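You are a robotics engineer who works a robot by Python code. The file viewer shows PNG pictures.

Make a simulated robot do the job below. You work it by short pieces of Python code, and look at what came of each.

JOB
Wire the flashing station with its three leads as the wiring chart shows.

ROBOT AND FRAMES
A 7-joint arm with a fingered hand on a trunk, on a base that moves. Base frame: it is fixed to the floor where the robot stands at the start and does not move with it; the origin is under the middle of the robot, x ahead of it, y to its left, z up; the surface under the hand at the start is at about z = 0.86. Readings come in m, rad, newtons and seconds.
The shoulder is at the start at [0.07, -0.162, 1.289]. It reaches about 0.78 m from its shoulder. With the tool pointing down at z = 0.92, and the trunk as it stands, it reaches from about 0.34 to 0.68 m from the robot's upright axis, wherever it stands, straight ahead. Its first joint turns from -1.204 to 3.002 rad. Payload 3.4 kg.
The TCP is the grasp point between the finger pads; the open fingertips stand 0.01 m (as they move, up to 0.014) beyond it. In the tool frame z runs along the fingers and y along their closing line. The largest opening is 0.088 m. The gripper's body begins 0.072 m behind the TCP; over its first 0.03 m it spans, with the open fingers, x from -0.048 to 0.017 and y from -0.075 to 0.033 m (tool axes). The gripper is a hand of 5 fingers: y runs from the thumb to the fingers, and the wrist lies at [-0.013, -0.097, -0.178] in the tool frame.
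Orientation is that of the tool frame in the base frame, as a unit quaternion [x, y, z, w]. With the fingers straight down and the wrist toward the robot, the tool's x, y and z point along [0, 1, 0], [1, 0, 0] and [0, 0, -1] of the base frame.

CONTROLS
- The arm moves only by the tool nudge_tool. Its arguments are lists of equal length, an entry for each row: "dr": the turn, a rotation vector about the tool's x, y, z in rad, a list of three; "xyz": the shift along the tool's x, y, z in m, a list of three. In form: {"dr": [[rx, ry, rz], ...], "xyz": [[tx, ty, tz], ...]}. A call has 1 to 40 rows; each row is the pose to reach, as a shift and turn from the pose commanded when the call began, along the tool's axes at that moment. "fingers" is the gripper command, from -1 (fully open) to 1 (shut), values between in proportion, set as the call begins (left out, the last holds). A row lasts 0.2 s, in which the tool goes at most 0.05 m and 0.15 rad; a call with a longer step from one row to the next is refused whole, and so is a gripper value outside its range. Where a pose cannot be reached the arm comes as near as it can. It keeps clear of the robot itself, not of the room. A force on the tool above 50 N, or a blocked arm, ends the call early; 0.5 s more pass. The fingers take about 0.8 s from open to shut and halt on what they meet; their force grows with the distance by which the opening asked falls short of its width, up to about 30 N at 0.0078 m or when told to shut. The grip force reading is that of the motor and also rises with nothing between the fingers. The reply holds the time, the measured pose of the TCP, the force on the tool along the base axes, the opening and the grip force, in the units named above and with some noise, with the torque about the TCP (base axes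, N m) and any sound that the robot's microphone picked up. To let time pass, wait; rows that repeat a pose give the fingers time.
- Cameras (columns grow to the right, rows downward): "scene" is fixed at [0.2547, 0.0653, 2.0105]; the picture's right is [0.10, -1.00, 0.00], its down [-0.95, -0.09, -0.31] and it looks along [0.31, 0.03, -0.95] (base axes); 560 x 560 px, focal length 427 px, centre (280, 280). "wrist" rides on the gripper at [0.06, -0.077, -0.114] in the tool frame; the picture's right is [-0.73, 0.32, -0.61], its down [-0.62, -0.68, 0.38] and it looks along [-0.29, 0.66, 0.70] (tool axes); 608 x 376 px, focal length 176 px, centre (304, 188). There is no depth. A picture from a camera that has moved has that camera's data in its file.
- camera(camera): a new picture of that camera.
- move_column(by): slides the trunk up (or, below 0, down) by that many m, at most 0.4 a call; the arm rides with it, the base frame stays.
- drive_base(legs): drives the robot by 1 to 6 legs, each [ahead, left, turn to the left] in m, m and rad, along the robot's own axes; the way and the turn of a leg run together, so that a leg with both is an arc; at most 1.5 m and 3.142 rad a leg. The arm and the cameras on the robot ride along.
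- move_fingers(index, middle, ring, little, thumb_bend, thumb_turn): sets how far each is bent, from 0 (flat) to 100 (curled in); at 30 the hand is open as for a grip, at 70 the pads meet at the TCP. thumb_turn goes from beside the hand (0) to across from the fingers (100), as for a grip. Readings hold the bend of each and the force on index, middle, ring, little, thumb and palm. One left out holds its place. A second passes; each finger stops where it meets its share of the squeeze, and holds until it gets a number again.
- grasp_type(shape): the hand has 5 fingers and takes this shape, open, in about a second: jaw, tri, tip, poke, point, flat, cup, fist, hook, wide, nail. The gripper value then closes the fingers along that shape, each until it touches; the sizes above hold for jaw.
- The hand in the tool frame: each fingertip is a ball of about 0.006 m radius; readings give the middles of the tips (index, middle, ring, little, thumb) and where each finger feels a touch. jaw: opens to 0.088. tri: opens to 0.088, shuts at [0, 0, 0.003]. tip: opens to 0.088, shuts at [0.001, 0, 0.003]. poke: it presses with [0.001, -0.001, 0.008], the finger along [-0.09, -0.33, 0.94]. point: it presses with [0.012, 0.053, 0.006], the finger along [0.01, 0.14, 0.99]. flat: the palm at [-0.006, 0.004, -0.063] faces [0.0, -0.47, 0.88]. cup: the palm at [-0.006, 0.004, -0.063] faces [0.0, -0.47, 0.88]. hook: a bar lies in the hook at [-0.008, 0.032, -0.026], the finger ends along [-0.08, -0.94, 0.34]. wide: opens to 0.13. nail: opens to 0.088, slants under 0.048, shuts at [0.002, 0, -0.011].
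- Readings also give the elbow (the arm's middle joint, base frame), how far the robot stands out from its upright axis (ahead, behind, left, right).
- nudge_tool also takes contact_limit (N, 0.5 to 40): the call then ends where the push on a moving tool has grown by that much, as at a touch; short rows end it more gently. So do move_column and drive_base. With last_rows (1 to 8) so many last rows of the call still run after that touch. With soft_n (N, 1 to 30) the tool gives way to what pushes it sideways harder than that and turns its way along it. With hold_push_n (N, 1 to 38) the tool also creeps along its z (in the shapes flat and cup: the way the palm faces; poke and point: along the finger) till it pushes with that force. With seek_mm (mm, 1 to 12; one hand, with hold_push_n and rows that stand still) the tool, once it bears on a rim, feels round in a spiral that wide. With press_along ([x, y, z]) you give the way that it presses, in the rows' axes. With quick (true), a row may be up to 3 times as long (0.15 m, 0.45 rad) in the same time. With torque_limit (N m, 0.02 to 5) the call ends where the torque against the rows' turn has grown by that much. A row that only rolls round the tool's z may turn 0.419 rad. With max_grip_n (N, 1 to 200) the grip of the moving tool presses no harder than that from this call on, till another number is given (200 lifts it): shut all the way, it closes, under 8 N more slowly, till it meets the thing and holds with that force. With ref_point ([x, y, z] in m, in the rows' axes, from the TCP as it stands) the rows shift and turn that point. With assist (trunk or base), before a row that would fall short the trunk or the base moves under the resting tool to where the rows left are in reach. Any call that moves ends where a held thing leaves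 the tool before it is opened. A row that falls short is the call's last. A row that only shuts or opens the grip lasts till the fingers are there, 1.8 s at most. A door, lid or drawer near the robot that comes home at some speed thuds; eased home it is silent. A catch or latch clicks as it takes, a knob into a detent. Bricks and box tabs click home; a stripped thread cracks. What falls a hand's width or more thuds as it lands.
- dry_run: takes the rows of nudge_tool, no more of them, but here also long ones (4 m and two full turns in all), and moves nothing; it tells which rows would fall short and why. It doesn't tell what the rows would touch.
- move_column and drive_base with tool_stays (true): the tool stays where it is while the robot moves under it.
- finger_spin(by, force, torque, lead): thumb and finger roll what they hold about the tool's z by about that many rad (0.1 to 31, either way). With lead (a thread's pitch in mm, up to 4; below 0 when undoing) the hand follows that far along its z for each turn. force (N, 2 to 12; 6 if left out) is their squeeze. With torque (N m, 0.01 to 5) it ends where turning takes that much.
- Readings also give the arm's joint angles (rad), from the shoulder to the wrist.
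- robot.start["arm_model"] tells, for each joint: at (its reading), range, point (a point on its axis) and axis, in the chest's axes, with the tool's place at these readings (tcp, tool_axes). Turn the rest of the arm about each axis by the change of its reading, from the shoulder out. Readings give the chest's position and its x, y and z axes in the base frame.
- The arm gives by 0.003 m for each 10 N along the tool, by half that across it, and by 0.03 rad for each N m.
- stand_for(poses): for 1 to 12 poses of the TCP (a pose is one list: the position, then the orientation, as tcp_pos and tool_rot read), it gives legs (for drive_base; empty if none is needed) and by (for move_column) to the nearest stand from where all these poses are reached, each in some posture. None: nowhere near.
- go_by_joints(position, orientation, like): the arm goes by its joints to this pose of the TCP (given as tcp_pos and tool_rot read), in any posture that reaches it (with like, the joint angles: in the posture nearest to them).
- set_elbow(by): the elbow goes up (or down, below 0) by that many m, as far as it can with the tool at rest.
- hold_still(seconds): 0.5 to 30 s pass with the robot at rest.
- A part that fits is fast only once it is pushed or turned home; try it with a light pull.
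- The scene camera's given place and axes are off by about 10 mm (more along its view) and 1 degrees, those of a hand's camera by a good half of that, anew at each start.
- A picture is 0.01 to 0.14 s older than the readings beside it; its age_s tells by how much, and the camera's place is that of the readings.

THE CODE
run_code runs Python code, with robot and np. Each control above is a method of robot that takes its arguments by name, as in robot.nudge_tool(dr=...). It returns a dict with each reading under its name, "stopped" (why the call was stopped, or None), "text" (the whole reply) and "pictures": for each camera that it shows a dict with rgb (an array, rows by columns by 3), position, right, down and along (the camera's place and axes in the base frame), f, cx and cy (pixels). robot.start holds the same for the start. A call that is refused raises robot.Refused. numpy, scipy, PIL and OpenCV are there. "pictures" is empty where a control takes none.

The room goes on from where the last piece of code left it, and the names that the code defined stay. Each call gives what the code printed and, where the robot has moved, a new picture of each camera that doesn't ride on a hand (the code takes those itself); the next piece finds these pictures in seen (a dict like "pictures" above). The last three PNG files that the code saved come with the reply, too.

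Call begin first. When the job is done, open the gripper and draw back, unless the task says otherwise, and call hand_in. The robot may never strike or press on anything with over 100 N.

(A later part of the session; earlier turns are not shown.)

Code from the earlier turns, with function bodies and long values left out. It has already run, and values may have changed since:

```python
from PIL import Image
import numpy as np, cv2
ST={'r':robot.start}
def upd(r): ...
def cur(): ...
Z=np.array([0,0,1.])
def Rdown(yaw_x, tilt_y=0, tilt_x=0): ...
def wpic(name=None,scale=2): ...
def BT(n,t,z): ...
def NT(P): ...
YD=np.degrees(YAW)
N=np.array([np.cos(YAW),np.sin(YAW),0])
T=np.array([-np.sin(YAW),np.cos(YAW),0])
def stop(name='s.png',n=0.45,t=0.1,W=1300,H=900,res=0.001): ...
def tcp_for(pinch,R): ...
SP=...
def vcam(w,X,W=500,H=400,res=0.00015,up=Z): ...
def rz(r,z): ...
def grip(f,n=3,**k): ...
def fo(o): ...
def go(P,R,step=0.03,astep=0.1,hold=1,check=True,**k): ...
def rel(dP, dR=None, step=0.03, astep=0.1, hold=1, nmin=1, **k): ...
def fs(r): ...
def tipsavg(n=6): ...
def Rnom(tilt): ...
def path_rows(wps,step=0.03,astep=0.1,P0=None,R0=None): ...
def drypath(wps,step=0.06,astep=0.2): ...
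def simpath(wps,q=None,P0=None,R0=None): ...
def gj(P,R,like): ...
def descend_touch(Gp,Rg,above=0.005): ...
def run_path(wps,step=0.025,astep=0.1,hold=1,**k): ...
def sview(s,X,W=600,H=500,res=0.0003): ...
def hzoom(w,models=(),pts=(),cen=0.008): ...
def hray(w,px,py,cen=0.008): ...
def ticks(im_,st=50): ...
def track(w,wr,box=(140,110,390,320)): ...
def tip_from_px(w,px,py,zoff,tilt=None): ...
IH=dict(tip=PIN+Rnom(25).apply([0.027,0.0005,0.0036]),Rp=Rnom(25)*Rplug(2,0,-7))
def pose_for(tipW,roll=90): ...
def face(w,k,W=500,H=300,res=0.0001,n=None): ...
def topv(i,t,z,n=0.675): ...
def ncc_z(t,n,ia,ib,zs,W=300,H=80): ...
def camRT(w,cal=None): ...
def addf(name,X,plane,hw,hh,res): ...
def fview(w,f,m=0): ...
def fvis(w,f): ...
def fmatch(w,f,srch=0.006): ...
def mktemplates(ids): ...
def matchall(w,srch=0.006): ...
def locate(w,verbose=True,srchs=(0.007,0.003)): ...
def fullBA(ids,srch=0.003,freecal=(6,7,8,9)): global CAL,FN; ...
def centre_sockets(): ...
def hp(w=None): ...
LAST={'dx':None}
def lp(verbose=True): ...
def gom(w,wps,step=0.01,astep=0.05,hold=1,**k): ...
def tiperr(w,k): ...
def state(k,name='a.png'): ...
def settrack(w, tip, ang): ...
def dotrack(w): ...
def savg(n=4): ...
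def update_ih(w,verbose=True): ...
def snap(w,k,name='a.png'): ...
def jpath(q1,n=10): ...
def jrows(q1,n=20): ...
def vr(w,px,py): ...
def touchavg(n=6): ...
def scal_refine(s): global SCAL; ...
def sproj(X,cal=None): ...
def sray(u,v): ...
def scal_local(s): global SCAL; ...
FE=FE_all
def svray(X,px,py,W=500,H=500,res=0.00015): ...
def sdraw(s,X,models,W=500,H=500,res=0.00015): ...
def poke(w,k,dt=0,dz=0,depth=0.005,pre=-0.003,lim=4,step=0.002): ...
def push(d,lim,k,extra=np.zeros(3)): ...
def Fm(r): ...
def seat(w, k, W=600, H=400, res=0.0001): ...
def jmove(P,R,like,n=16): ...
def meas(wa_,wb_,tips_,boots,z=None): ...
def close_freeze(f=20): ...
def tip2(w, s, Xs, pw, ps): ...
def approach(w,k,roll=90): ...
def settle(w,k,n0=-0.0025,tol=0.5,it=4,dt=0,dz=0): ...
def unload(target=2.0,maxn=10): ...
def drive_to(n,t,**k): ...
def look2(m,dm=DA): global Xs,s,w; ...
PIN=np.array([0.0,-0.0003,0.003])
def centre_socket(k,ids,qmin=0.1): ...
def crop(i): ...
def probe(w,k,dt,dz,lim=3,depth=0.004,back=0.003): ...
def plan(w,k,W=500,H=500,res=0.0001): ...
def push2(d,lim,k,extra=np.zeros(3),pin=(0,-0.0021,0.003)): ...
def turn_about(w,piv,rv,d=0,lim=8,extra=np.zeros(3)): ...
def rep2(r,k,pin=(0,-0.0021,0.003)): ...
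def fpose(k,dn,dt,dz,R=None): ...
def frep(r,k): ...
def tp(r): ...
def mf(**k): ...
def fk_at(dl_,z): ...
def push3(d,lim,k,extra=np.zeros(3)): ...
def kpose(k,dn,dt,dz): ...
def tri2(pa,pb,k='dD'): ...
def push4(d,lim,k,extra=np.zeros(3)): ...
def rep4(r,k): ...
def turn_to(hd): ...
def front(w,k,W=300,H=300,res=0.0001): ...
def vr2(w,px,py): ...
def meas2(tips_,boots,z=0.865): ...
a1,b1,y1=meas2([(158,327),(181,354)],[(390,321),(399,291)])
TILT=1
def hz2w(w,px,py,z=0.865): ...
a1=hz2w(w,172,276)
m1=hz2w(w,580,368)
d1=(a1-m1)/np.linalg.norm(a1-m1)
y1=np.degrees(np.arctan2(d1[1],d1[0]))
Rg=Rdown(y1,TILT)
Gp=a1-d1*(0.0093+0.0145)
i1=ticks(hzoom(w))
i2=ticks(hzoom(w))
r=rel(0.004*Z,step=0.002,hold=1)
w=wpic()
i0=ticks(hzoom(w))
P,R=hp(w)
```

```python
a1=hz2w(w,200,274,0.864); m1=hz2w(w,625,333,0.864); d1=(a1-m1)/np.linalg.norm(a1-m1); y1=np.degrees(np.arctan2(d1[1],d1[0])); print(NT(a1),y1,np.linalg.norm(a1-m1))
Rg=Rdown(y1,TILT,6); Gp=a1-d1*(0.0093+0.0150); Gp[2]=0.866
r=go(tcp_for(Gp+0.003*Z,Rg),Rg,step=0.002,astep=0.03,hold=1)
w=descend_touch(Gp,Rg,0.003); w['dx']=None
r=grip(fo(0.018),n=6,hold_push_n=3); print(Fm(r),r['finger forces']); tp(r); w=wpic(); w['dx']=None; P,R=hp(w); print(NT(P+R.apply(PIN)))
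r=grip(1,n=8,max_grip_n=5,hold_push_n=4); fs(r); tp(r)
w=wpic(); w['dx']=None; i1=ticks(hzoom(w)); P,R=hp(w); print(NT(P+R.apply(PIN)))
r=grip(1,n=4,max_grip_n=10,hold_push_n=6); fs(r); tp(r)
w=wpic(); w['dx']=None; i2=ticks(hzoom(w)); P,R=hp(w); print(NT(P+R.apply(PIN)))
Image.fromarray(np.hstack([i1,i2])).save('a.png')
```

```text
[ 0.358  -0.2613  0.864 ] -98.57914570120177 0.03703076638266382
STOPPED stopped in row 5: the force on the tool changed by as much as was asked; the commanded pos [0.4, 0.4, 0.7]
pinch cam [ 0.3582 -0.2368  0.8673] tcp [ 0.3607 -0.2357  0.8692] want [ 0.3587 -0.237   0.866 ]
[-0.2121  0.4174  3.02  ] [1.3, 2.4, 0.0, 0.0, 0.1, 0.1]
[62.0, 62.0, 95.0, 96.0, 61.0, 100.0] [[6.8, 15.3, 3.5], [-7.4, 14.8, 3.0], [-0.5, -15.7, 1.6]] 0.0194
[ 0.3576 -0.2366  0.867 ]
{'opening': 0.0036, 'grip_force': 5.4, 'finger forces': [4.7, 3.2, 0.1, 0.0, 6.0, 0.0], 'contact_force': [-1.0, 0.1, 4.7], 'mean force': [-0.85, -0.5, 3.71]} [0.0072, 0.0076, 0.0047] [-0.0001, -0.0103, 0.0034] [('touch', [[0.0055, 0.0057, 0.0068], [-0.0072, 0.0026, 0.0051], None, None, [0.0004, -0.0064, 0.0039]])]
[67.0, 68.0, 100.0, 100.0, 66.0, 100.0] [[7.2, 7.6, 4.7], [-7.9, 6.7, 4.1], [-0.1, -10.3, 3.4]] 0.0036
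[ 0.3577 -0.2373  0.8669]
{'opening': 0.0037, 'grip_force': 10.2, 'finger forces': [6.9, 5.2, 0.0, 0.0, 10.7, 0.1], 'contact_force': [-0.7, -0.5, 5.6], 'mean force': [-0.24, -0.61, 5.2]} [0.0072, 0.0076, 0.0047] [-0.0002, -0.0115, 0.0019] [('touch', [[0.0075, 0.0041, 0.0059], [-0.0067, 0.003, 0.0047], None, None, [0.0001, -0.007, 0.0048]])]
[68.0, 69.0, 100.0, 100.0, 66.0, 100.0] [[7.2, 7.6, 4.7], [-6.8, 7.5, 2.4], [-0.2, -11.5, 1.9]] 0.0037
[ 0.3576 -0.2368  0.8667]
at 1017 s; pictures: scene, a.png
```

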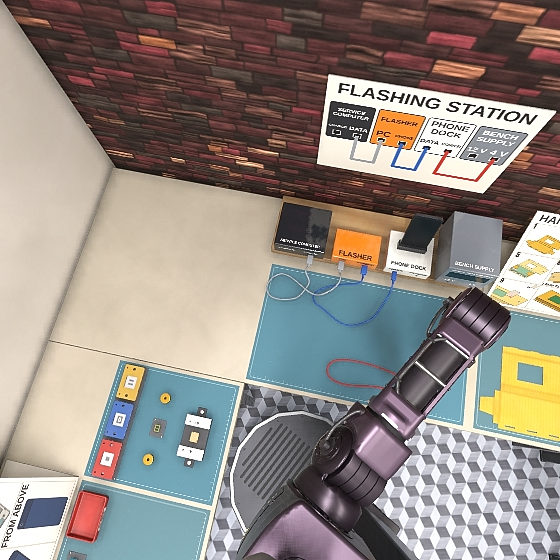

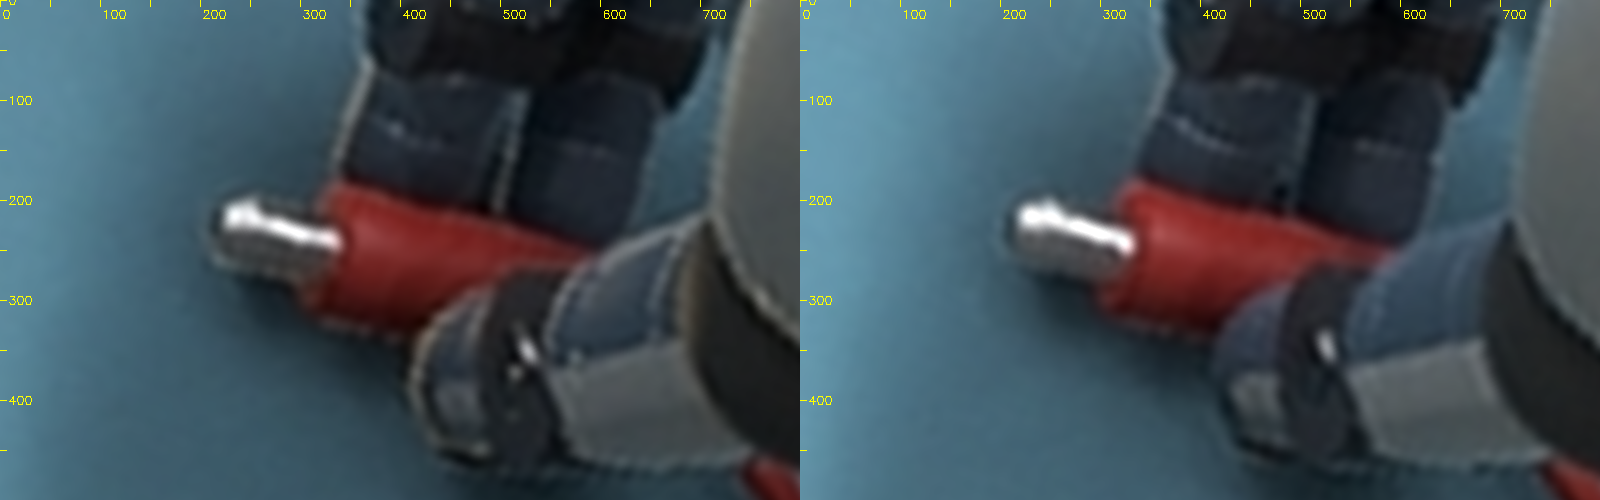

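```python
r=upd(robot.move_fingers(little=100)); tp(r)
r=rel(0.006*Z,step=0.002,hold=2); tp(r); print(r['finger forces'],r.get('touch'),Fm(r))
w=wpic(); w['dx']=None; i1=ticks(hzoom(w)); P,R=hp(w); print(NT(P+R.apply(PIN)))
ta=touchavg(8); r=ST['r']; tp(r); print(r['finger forces'],(ta*1000).round(1))
w=wpic(); w['dx']=None; i2=ticks(hzoom(w))
Image.fromarray(np.hstack([i1,i2])).save('a.png')
```

```text
[68.0, 69.0, 100.0, 100.0, 67.0, 100.0] [[8.1, 7.0, 4.4], [-6.8, 7.7, 4.3], [-0.1, -10.1, 2.5]] 0.0043
[67.0, 68.0, 100.0, 100.0, 67.0, 100.0] [[7.3, 7.3, 3.5], [-6.8, 7.7, 4.3], [-0.1, -10.1, 2.5]] 0.004
[3.7, 4.5, 0.1, 0.0, 7.9, 0.0] [[0.0087, 0.0039, 0.0058], [-0.0066, 0.0039, 0.005], None, None, [0.0001, -0.0059, 0.0048]] [-0.1266 -0.0356 -0.18  ]
[ 0.3597 -0.2371  0.872 ]
[67.0, 68.0, 100.0, 100.0, 67.0, 100.0] [[7.3, 7.3, 3.5], [-6.8, 7.7, 4.3], [-0.1, -10.1, 2.5]] 0.004
[3.7, 4.5, 0.1, 0.1, 8.0, 0.1] [[ 7.9  3.9  4.9]
 [-7.   4.   4.8]
 [ 0.1 -6.2  5.3]]
at 1023 s; pictures: scene, a.png
```

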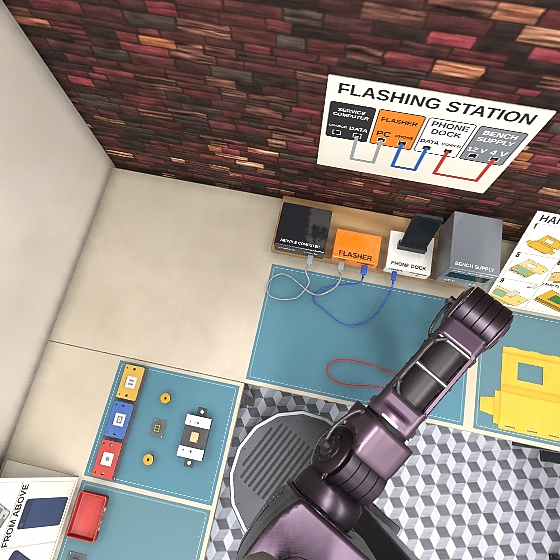

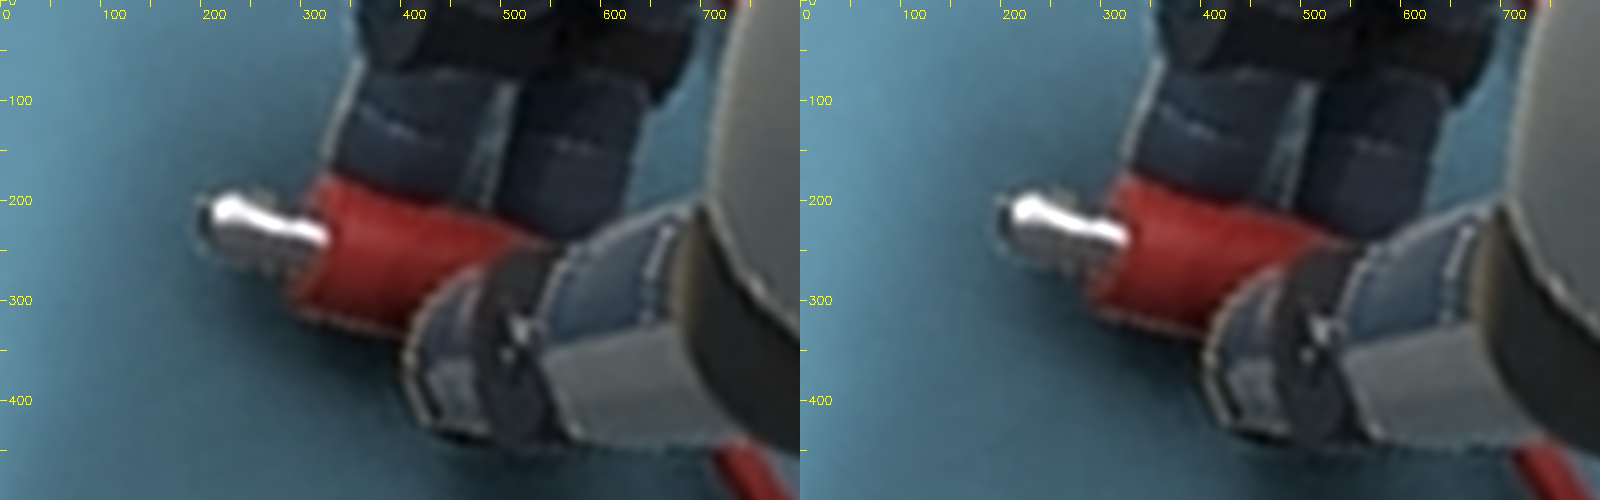

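```python
def tipz(w,px,py,zt):
    c,d=hray(w,px,py); return c+d*(zt-c[2])/d[2]
Xt=tipz(w,199,219,0.0061); Xf=tipz(w,312,243,0.0059); print(Xt*1000,Xf*1000)
IH['tip']=Xt; IH['Rp']=Rnom(1)
def pw(n,t,z,yaw,tx=3): 
    R_=Rdown(yaw,1,tx); return tcp_for(BT(n,t,z),R_),R_
wpc=[pw(0.39,-0.235,0.876,-80,5),pw(0.44,-0.22,0.876,-55),pw(0.50,-0.20,0.876,-28,1),pw(0.57,-0.185,0.878,YD,0)]
simpath(wpc+[pose_for(SP['dP']+0.01*N,0)]); print(drypath(wpc+[pose_for(SP['dP']+0.01*N,0)]))
for wp in wpc[:2]:
    r=go(*wp,step=0.012,astep=0.07,hold=0); print(r['finger forces'],r['stopped'],r['joint angles'])
w=wpic(); w['dx']=None
Image.fromarray(w['rgb']).resize((1216,752),Image.LANCZOS).save('b.png'); s=stop('s.png',0.45,-0.15,1000,800,0.0005)
```

```text
[24.1743 -2.1823  6.1   ] [14.9553 -1.977   5.9   ]
[ 0.31  1.75 -1.92  1.74 -0.84  0.53  0.  ] 0.0 elbow [ 0.44 -0.18  1.33] wrist [ 0.46 -0.2   1.06]
[ 0.29  1.72 -1.71  1.7  -1.3   0.74  0.08] 0.0 elbow [ 0.45 -0.17  1.32] wrist [ 0.49 -0.15  1.06]
[ 0.32  1.68 -1.58  1.65 -1.66  0.94 -0.05] 0.0 elbow [ 0.45 -0.16  1.31] wrist [ 0.52 -0.11  1.06]
[ 0.36  1.62 -1.51  1.51 -1.85  1.   -0.33] 0.0 elbow [ 0.45 -0.16  1.29] wrist [ 0.55 -0.09  1.06]
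[ 0.44  1.58 -1.42  1.21 -1.72  1.1  -0.66] 0.0 elbow [ 0.46 -0.15  1.28] wrist [ 0.63 -0.09  1.09]
(12, 'every row is in reach')
[3.7, 4.3, 0.0, 0.0, 7.8, 0.0] None [0.304, 1.747, -1.913, 1.749, -0.838, 0.527, 0.01]
[3.7, 4.2, 0.0, 0.1, 7.7, 0.0] None [0.267, 1.733, -1.695, 1.719, -1.3, 0.733, 0.084]
at 1026 s; pictures: scene, b.png, s.png
```

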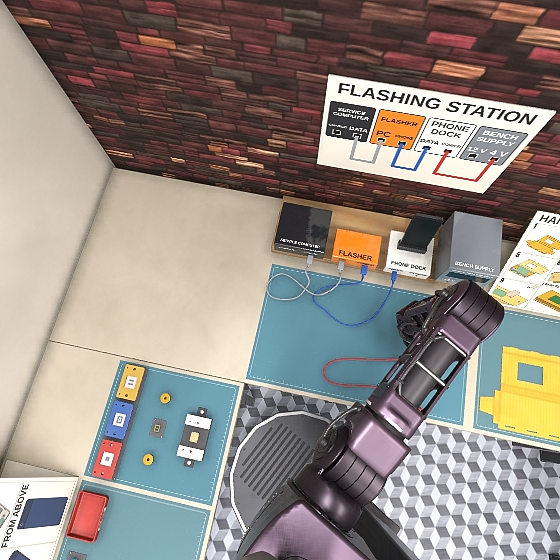

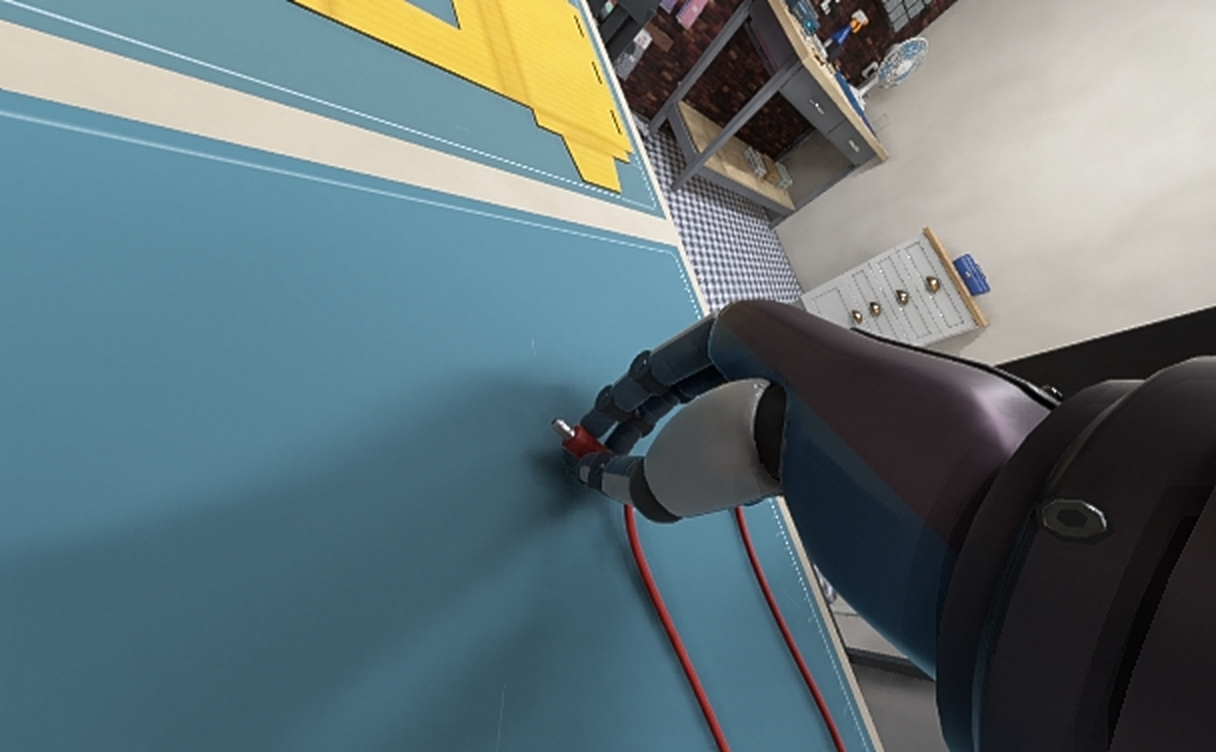

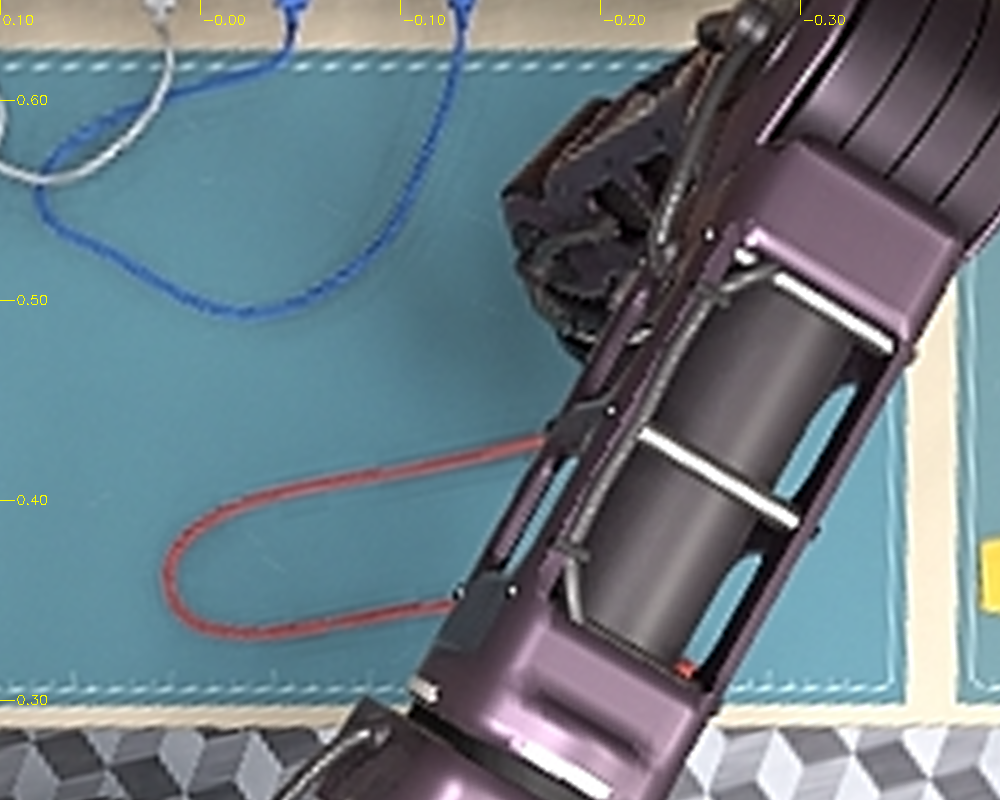

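```python
for wp in wpc[2:]:
    r=go(*wp,step=0.012,astep=0.07,hold=1); print(r['finger forces'],r['stopped'],r['joint angles'])
LAST['dx']=None; w=lp(); tp(r)
ta=touchavg(4); print((ta*1000).round(1))
w=lp(False); snap(w,'dP'); s=stop('s.png',0.45,-0.15,1000,800,0.0005)
```

```text
[3.6, 4.0, 0.1, 0.1, 7.5, 0.0] None [0.283, 1.684, -1.553, 1.66, -1.655, 0.923, -0.047]
[3.6, 3.9, 0.1, 0.0, 7.4, 0.0] None [0.312, 1.639, -1.468, 1.534, -1.847, 0.993, -0.326]
loc 712 dx mm [0.2 1.3 1. ] rot deg [0.16 0.12 0.32] n 14 med 0.09 {'s_dD': 1.3, 's_dP': 0.1, 'l_dP': 0.0, 'l_V12': 0.2, 'td1': 0.1, 'td2': 0.1, 'mTR': 0.1, 'tdd1': 0.3, 'tdd2': 0.1, 'tdd3': 0.1, 'tdd4': 0.0, 'tdd5': 0.1, 'm2TL': 0.4, 'dis0': 0.2}
[67.0, 68.0, 100.0, 100.0, 68.0, 100.0] [[7.3, 7.3, 3.5], [-6.8, 7.7, 4.3], [0.2, -9.3, 2.2]] 0.0033
[[ 8.4  4.4  5. ]
 [-6.6  4.3  5. ]
 [ 0.2 -5.4  4.9]]
at 1033 s; pictures: scene, a.png, s.png
```

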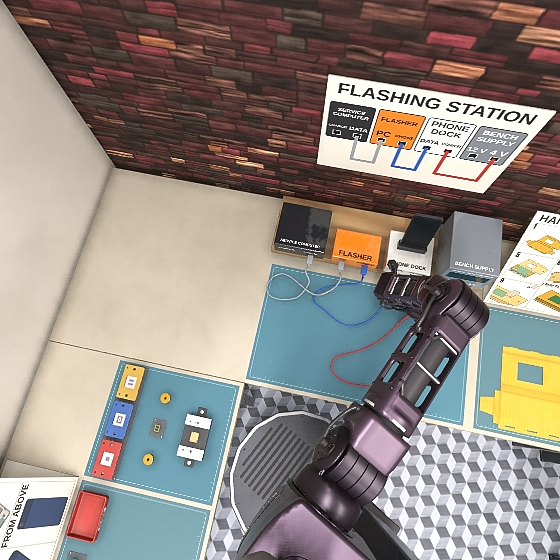

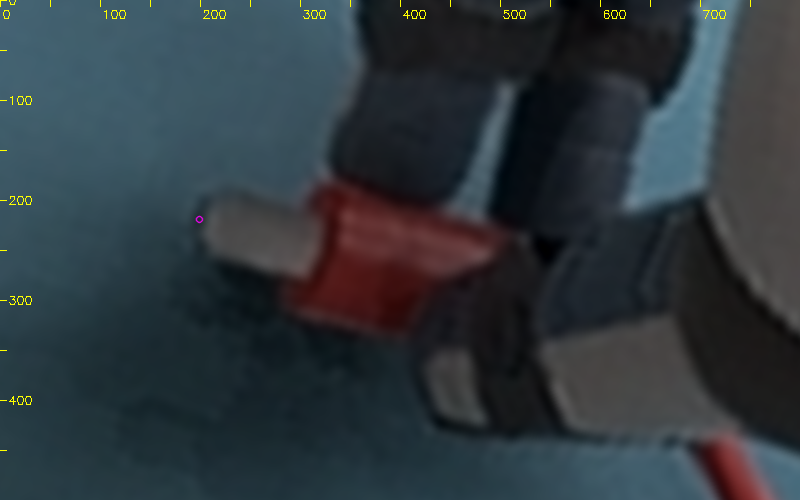

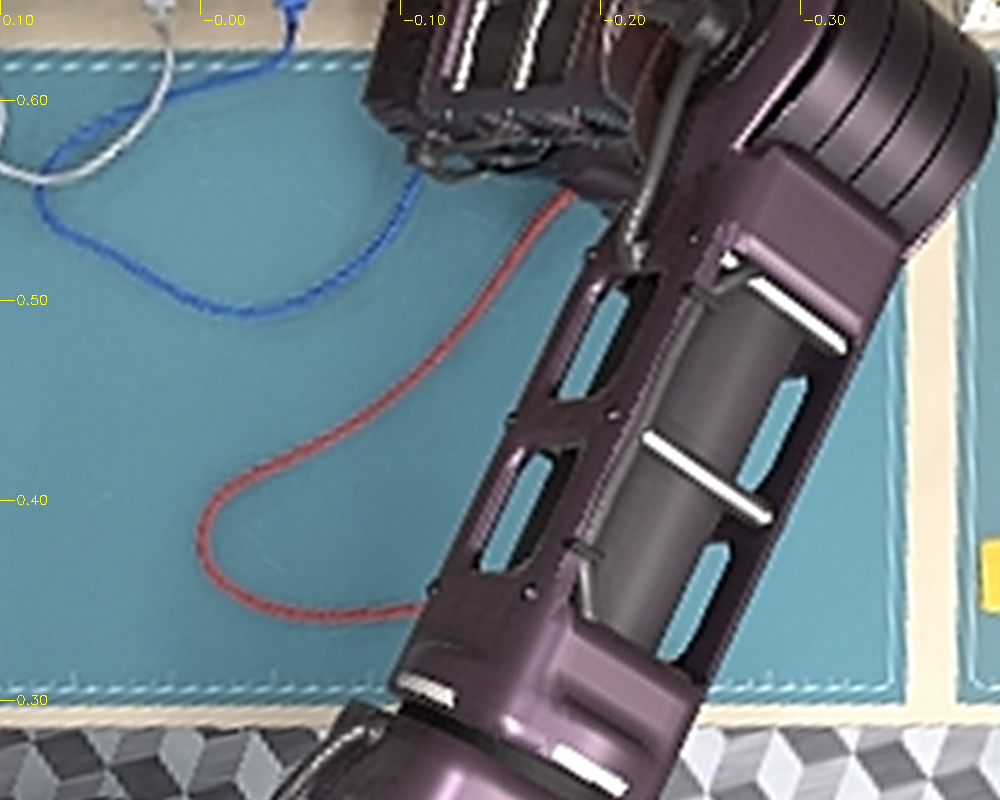

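```python
FE.pop('s_dD',None)
IH['tip']=tipz(w,199,221,0.0077); print(IH['tip'])
r=gom(w,[pose_for(SP['dP']-0.025*N-0.004*Z,0),pose_for(SP['dP']-0.006*N,0)],step=0.015,astep=0.04,hold=2); print(r['finger forces'])
w=lp(); tiperr(w,'dP')
w=settle(w,'dP',it=2); print(ST['r']['finger forces']); snap(w,'dP')
Image.fromarray(plan(w,'dP',700,700,0.0001)).save('b.png')
```

```text
[ 0.0237 -0.0014  0.0077]
[3.6, 3.9, 0.0, 0.1, 7.4, 0.0]
loc 714 dx mm [-0.   1.6  0.6] rot deg [0.08 0.   0.27] n 7 med 0.03 {'td0': 0.0, 'td2': 0.0, 'tdd0': 0.1, 'tdd1': 0.0, 'tdd2': 0.1, 'tdd4': 0.0, 'tdd5': 0.0}
tip-socket mm (n,t,z) [-6.67  0.71  0.21] axis [ 1.    -0.002  0.004]
tip-socket mm (n,t,z) [-2.9   0.12 -0.29] axis [ 1.    -0.002  0.003]
[3.5, 3.9, 0.0, 0.0, 7.4, 0.1]
at 1037 s; pictures: scene, a.png, b.png
```

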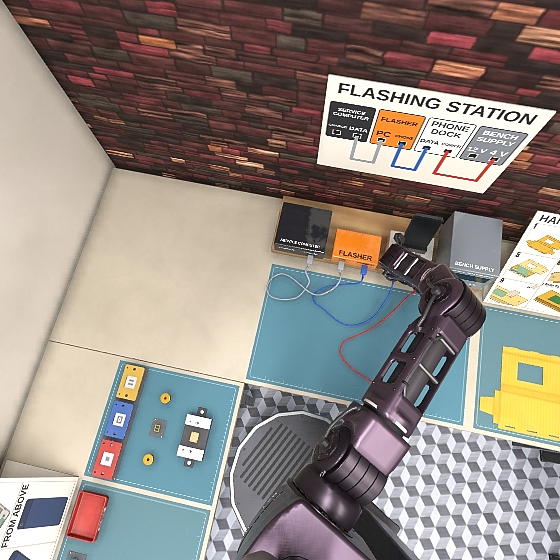

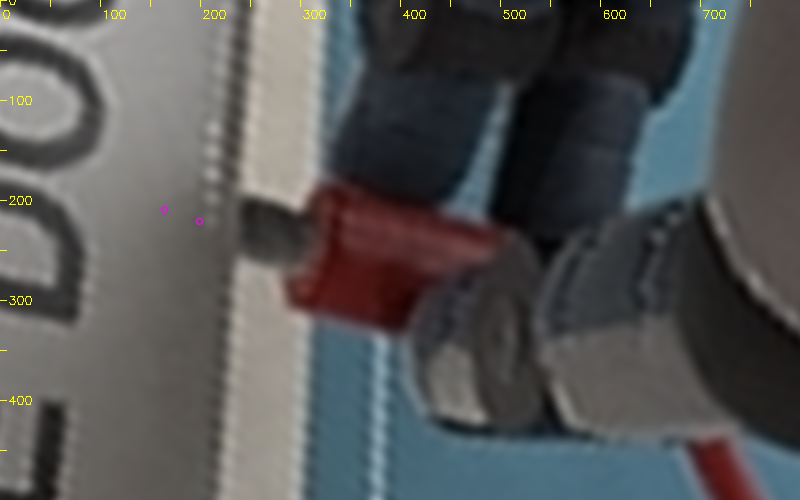

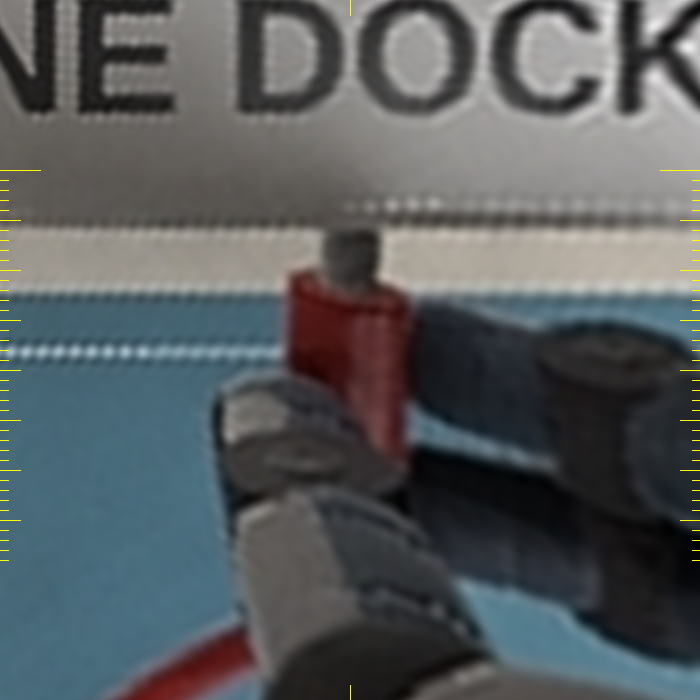

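```python
w,e,r=poke(w,'dP',depth=0.005,pre=None,lim=2.2,step=0.0015); tp(r); snap(w,'dP')
Image.fromarray(plan(w,'dP',700,700,0.0001)).save('b.png')
```

```text
STOPPED stopped in row 7: the held thing left the tool; the commande [0.9, 0.8, -0.2]
tip-socket mm (n,t,z) [ 2.47 -0.78 -0.08] axis [ 1.    -0.004  0.004]
force [ 0.7966  0.903  -0.2   ] [0.0, 0.0, 0.1, 0.0, 0.0, 0.0] []
[70.0, 71.0, 100.0, 100.0, 73.0, 100.0] [[7.2, 3.9, 2.4], [-6.5, 2.8, 1.7], [1.2, -1.7, 0.5]] 0.0
at 1039 s; pictures: scene, a.png, b.png
```

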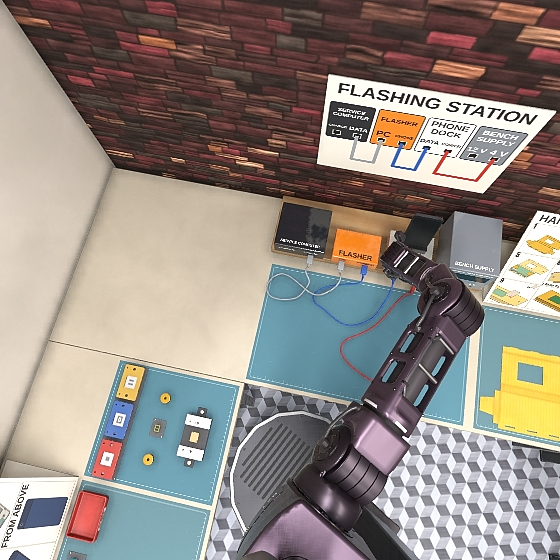

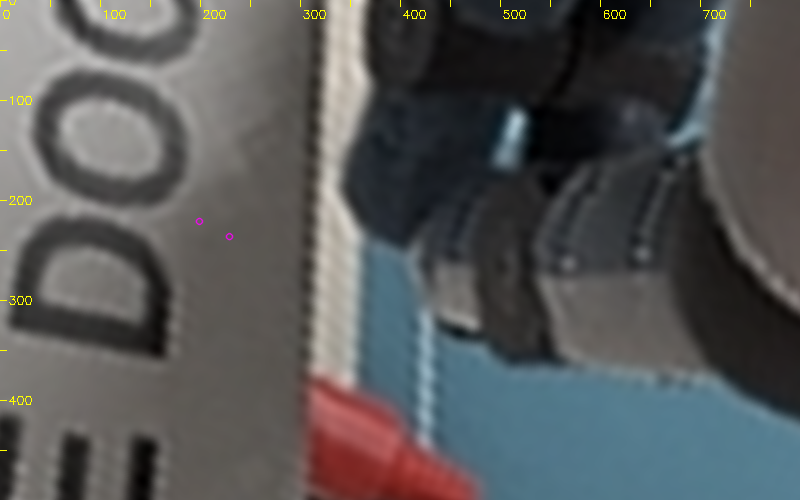

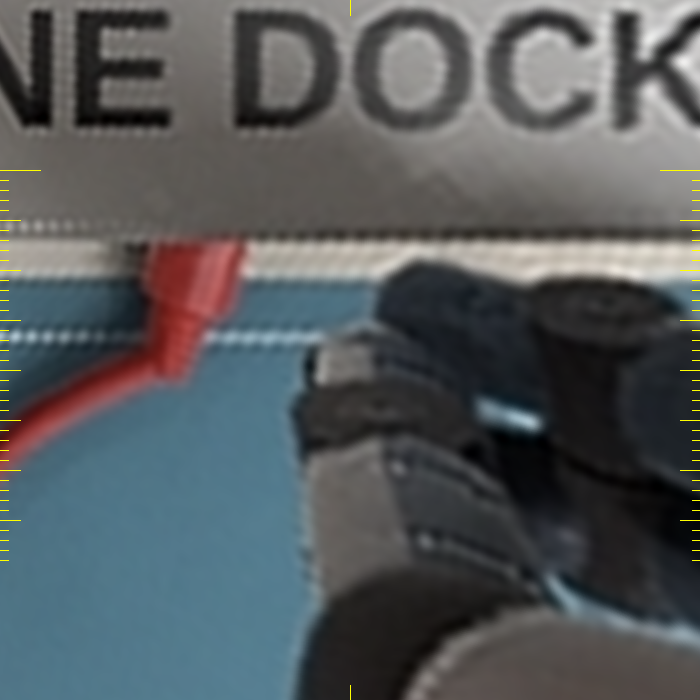

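```python
P,R=hp(w)
r=go(P-0.05*N+0.005*Z,R,step=0.01,hold=1)
r=upd(robot.grasp_type(shape='nail')); tp(r)
r=grip(fo(0.021),n=6,max_grip_n=5); tp(r); print(r['fingertips'])
w=lp(); wa=w; Xc=BT(0.62,-0.185,0.865)
Image.fromarray(ticks(vcam(w,Xc,500,500,0.0002))).resize((1000,1000),Image.LANCZOS).save('a.png')
Image.fromarray(w['rgb']).resize((1216,752),Image.LANCZOS).save('b.png')
```

```text
[31.0, 92.0, 96.0, 97.0, 33.0, 97.0] [[1.4, 47.8, 2.1], [-8.1, -3.2, -37.2], [0.0, -48.4, 2.1]] 0.0834
[71.0, 93.0, 95.0, 96.0, 50.0, 100.0] [[1.4, 17.0, -9.9], [-6.8, -3.1, -40.4], [1.9, -17.2, -10.6]] 0.0208
[[0.0014, 0.017, -0.0099], [-0.0068, -0.0031, -0.0404], [-0.0207, -0.0059, -0.0471], [-0.0309, -0.0068, -0.0516], [0.0019, -0.0172, -0.0106]]
loc 718 dx mm [ 0.4  1.  -0.8] rot deg [ 0.26 -0.17  0.31] n 11 med 0.03 {'td0': 0.0, 'td1': 0.0, 'td2': 0.1, 'mTR': 0.2, 'tdd0': 0.0, 'tdd1': 0.0, 'tdd2': 0.0, 'tdd3': 0.0, 'tdd4': 0.0, 'tdd5': 0.0, 'm2TL': 0.3}
at 1044 s; pictures: scene, a.png, b.png
```

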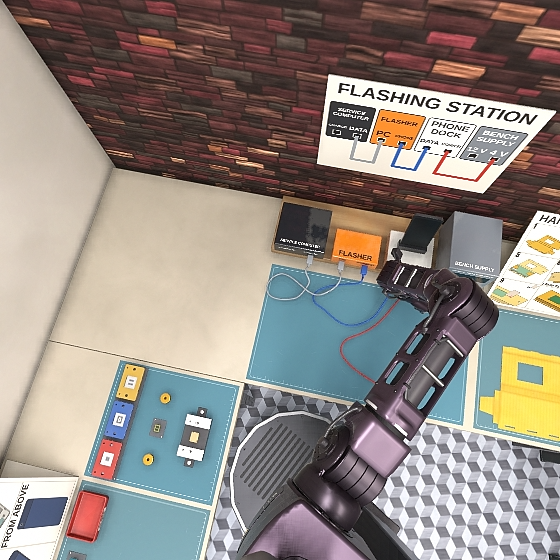

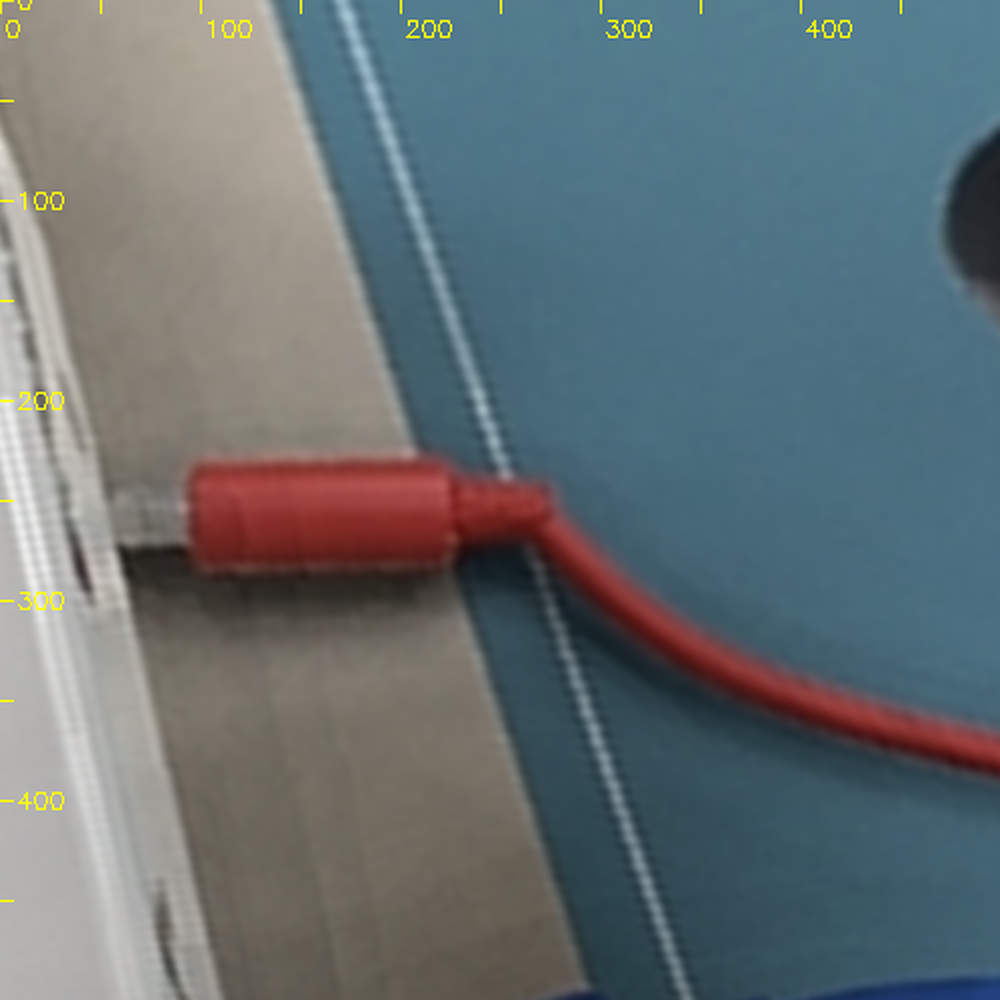

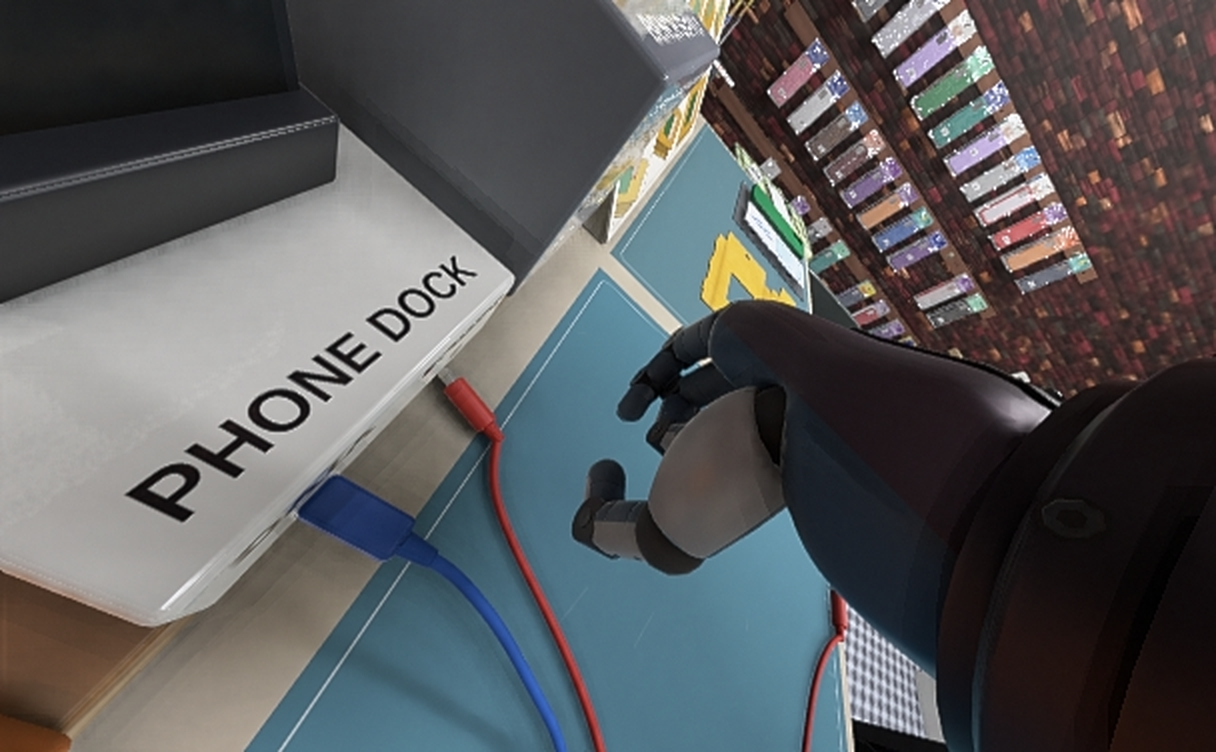

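```python
fr=rz(vr2(w,94,259),0.8645); be=rz(vr2(w,276,252),0.8645); d1=(fr-be)/np.linalg.norm(fr-be); y1=np.degrees(np.arctan2(d1[1],d1[0])); print(NT(fr),NT(be),y1,np.linalg.norm(fr-be))
r=grip(fo(0.017),n=4,max_grip_n=5); tp(r); ft=np.array(r['fingertips']); NP=(ft[0]+ft[4])/2; print(NP)
Gp=be+0.003*d1; Rg=Rdown(y1+6,2)
def npose(X,R_): return X-R_.apply(NP),R_
simpath([npose(Gp,Rg)])
r=gom(w,[npose(Gp+0.035*Z-0.005*N,Rg)],step=0.01,hold=1,contact_limit=3); w=lp(False)
r=gom(w,[npose(Gp+0.008*Z,Rg)],step=0.005,hold=2,contact_limit=2.5); w=lp(); P,R=hp(w); print(NT(P+R.apply(NP)-Gp)*1000,r['finger forces'])
Image.fromarray(ticks(hzoom(w,pts=[fr,be,Gp]))).save('a.png')
Image.fromarray(w['rgb']).resize((1216,752),Image.LANCZOS).save('b.png')
```

```text
[ 0.6502 -0.1923  0.8645] [ 0.615  -0.1831  0.8645] -21.577316594819376 0.036378329739629234
[72.0, 93.0, 95.0, 96.0, 50.0, 100.0] [[2.1, 13.4, -10.7], [-6.8, -3.1, -40.4], [2.0, -15.8, -12.4]] 0.0164
[ 0.002  -0.0012 -0.0115]
[ 0.33  1.44 -1.4   1.09 -1.66  1.06 -0.52] 0.0 elbow [ 0.46 -0.13  1.24] wrist [ 0.61 -0.09  1.03]
loc 721 dx mm [-0.   0.9  1. ] rot deg [-0.06  0.    0.06] n 3 med 0.06 {'td2': 0.0, 'tdd4': 0.1, 'tdd5': 0.1}
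[-0.3679 -0.9694  8.242 ] [0.0, 0.1, 0.0, 0.0, 0.0, 0.0]
at 1049 s; pictures: scene, a.png, b.png
```

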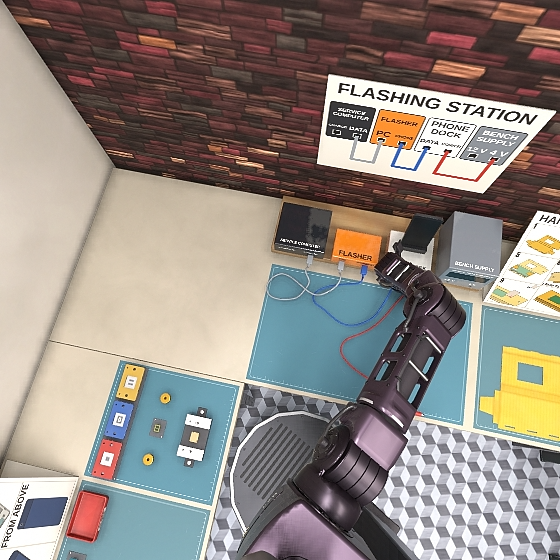

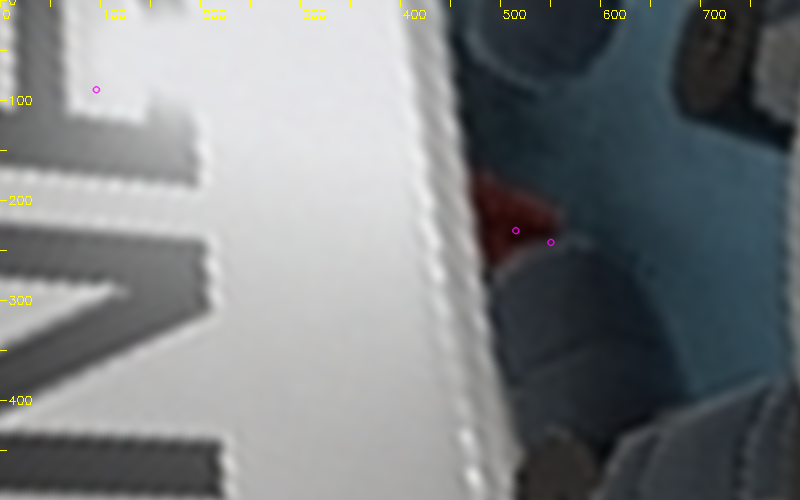

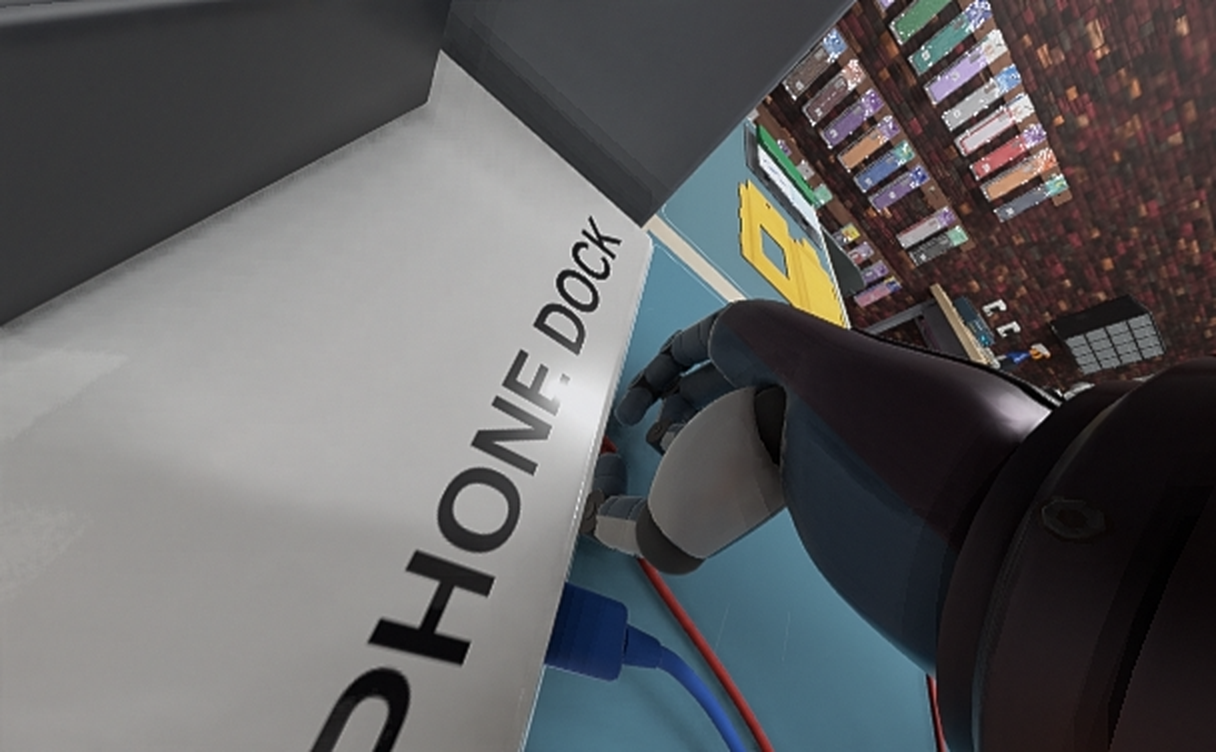

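```python
r=rel(-0.012*Z+0.0005*T,step=0.001,hold=0,contact_limit=2); print(r['finger forces'],NT(cur()[0]))
r=grip(1,n=7,max_grip_n=5,hold_push_n=3); fs(r); tp(r)
r=upd(robot.move_fingers(little=100)); tp(r)
r=rel(0.003*Z,step=0.002,hold=0); print(r['finger forces'])
r=rel(-0.05*N-0.01*T,step=0.008,hold=1); print(r['finger forces']); tp(r)
w=lp()
Image.fromarray(ticks(hzoom(w))).save('a.png')
Image.fromarray(w['rgb']).resize((1216,752),Image.LANCZOS).save('b.png')
```

```text
STOPPED stopped in row 11: the force on the tool changed by as much as was asked; the commanded po [1.3, -0.5, 0.1]
[1.0, 0.0, 0.0, 0.0, 0.1, 0.1] [ 0.618  -0.1861  0.8558]
{'opening': 0.0036, 'grip_force': 4.7, 'finger forces': [6.3, 0.0, 0.1, 0.1, 4.3, 0.0], 'contact_force': [-1.0, 0.3, 3.2], 'mean force': [-0.28, 0.1, 2.25]} [0.0026, 0.0084, -0.0109] [0.0008, -0.0067, -0.0111] [('touch', [[0.0035, 0.006, -0.0092], None, None, None, [0.002, -0.0031, -0.0082]])]
[75.0, 99.0, 100.0, 100.0, 53.0, 100.0] [[2.6, 8.4, -10.9], [-7.2, -1.7, -48.5], [0.8, -6.7, -11.1]] 0.0036
[74.0, 99.0, 100.0, 100.0, 53.0, 100.0] [[2.6, 8.4, -10.9], [-7.2, -1.7, -48.5], [0.8, -6.7, -11.1]] 0.0
[3.1, 0.1, 0.0, 0.1, 2.1, 0.0]
[3.1, 0.1, 0.0, 0.1, 2.1, 0.0]
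[74.0, 99.0, 100.0, 100.0, 53.0, 100.0] [[3.4, 9.6, -11.2], [-7.2, -1.7, -48.5], [1.0, -6.1, -12.8]] 0.0001
loc 725 dx mm [0.9 1.2 1.4] rot deg [ 0.05 -0.2   0.36] n 7 med 0.15 {'s_dP': 0.1, 'l_dP': 0.0, 's_V12': 0.4, 'l_V12': 0.1, 'mTR': 0.2, 'tdd4': 0.1, 'm2TL': 0.7}
at 1058 s; pictures: scene, a.png, b.png
```

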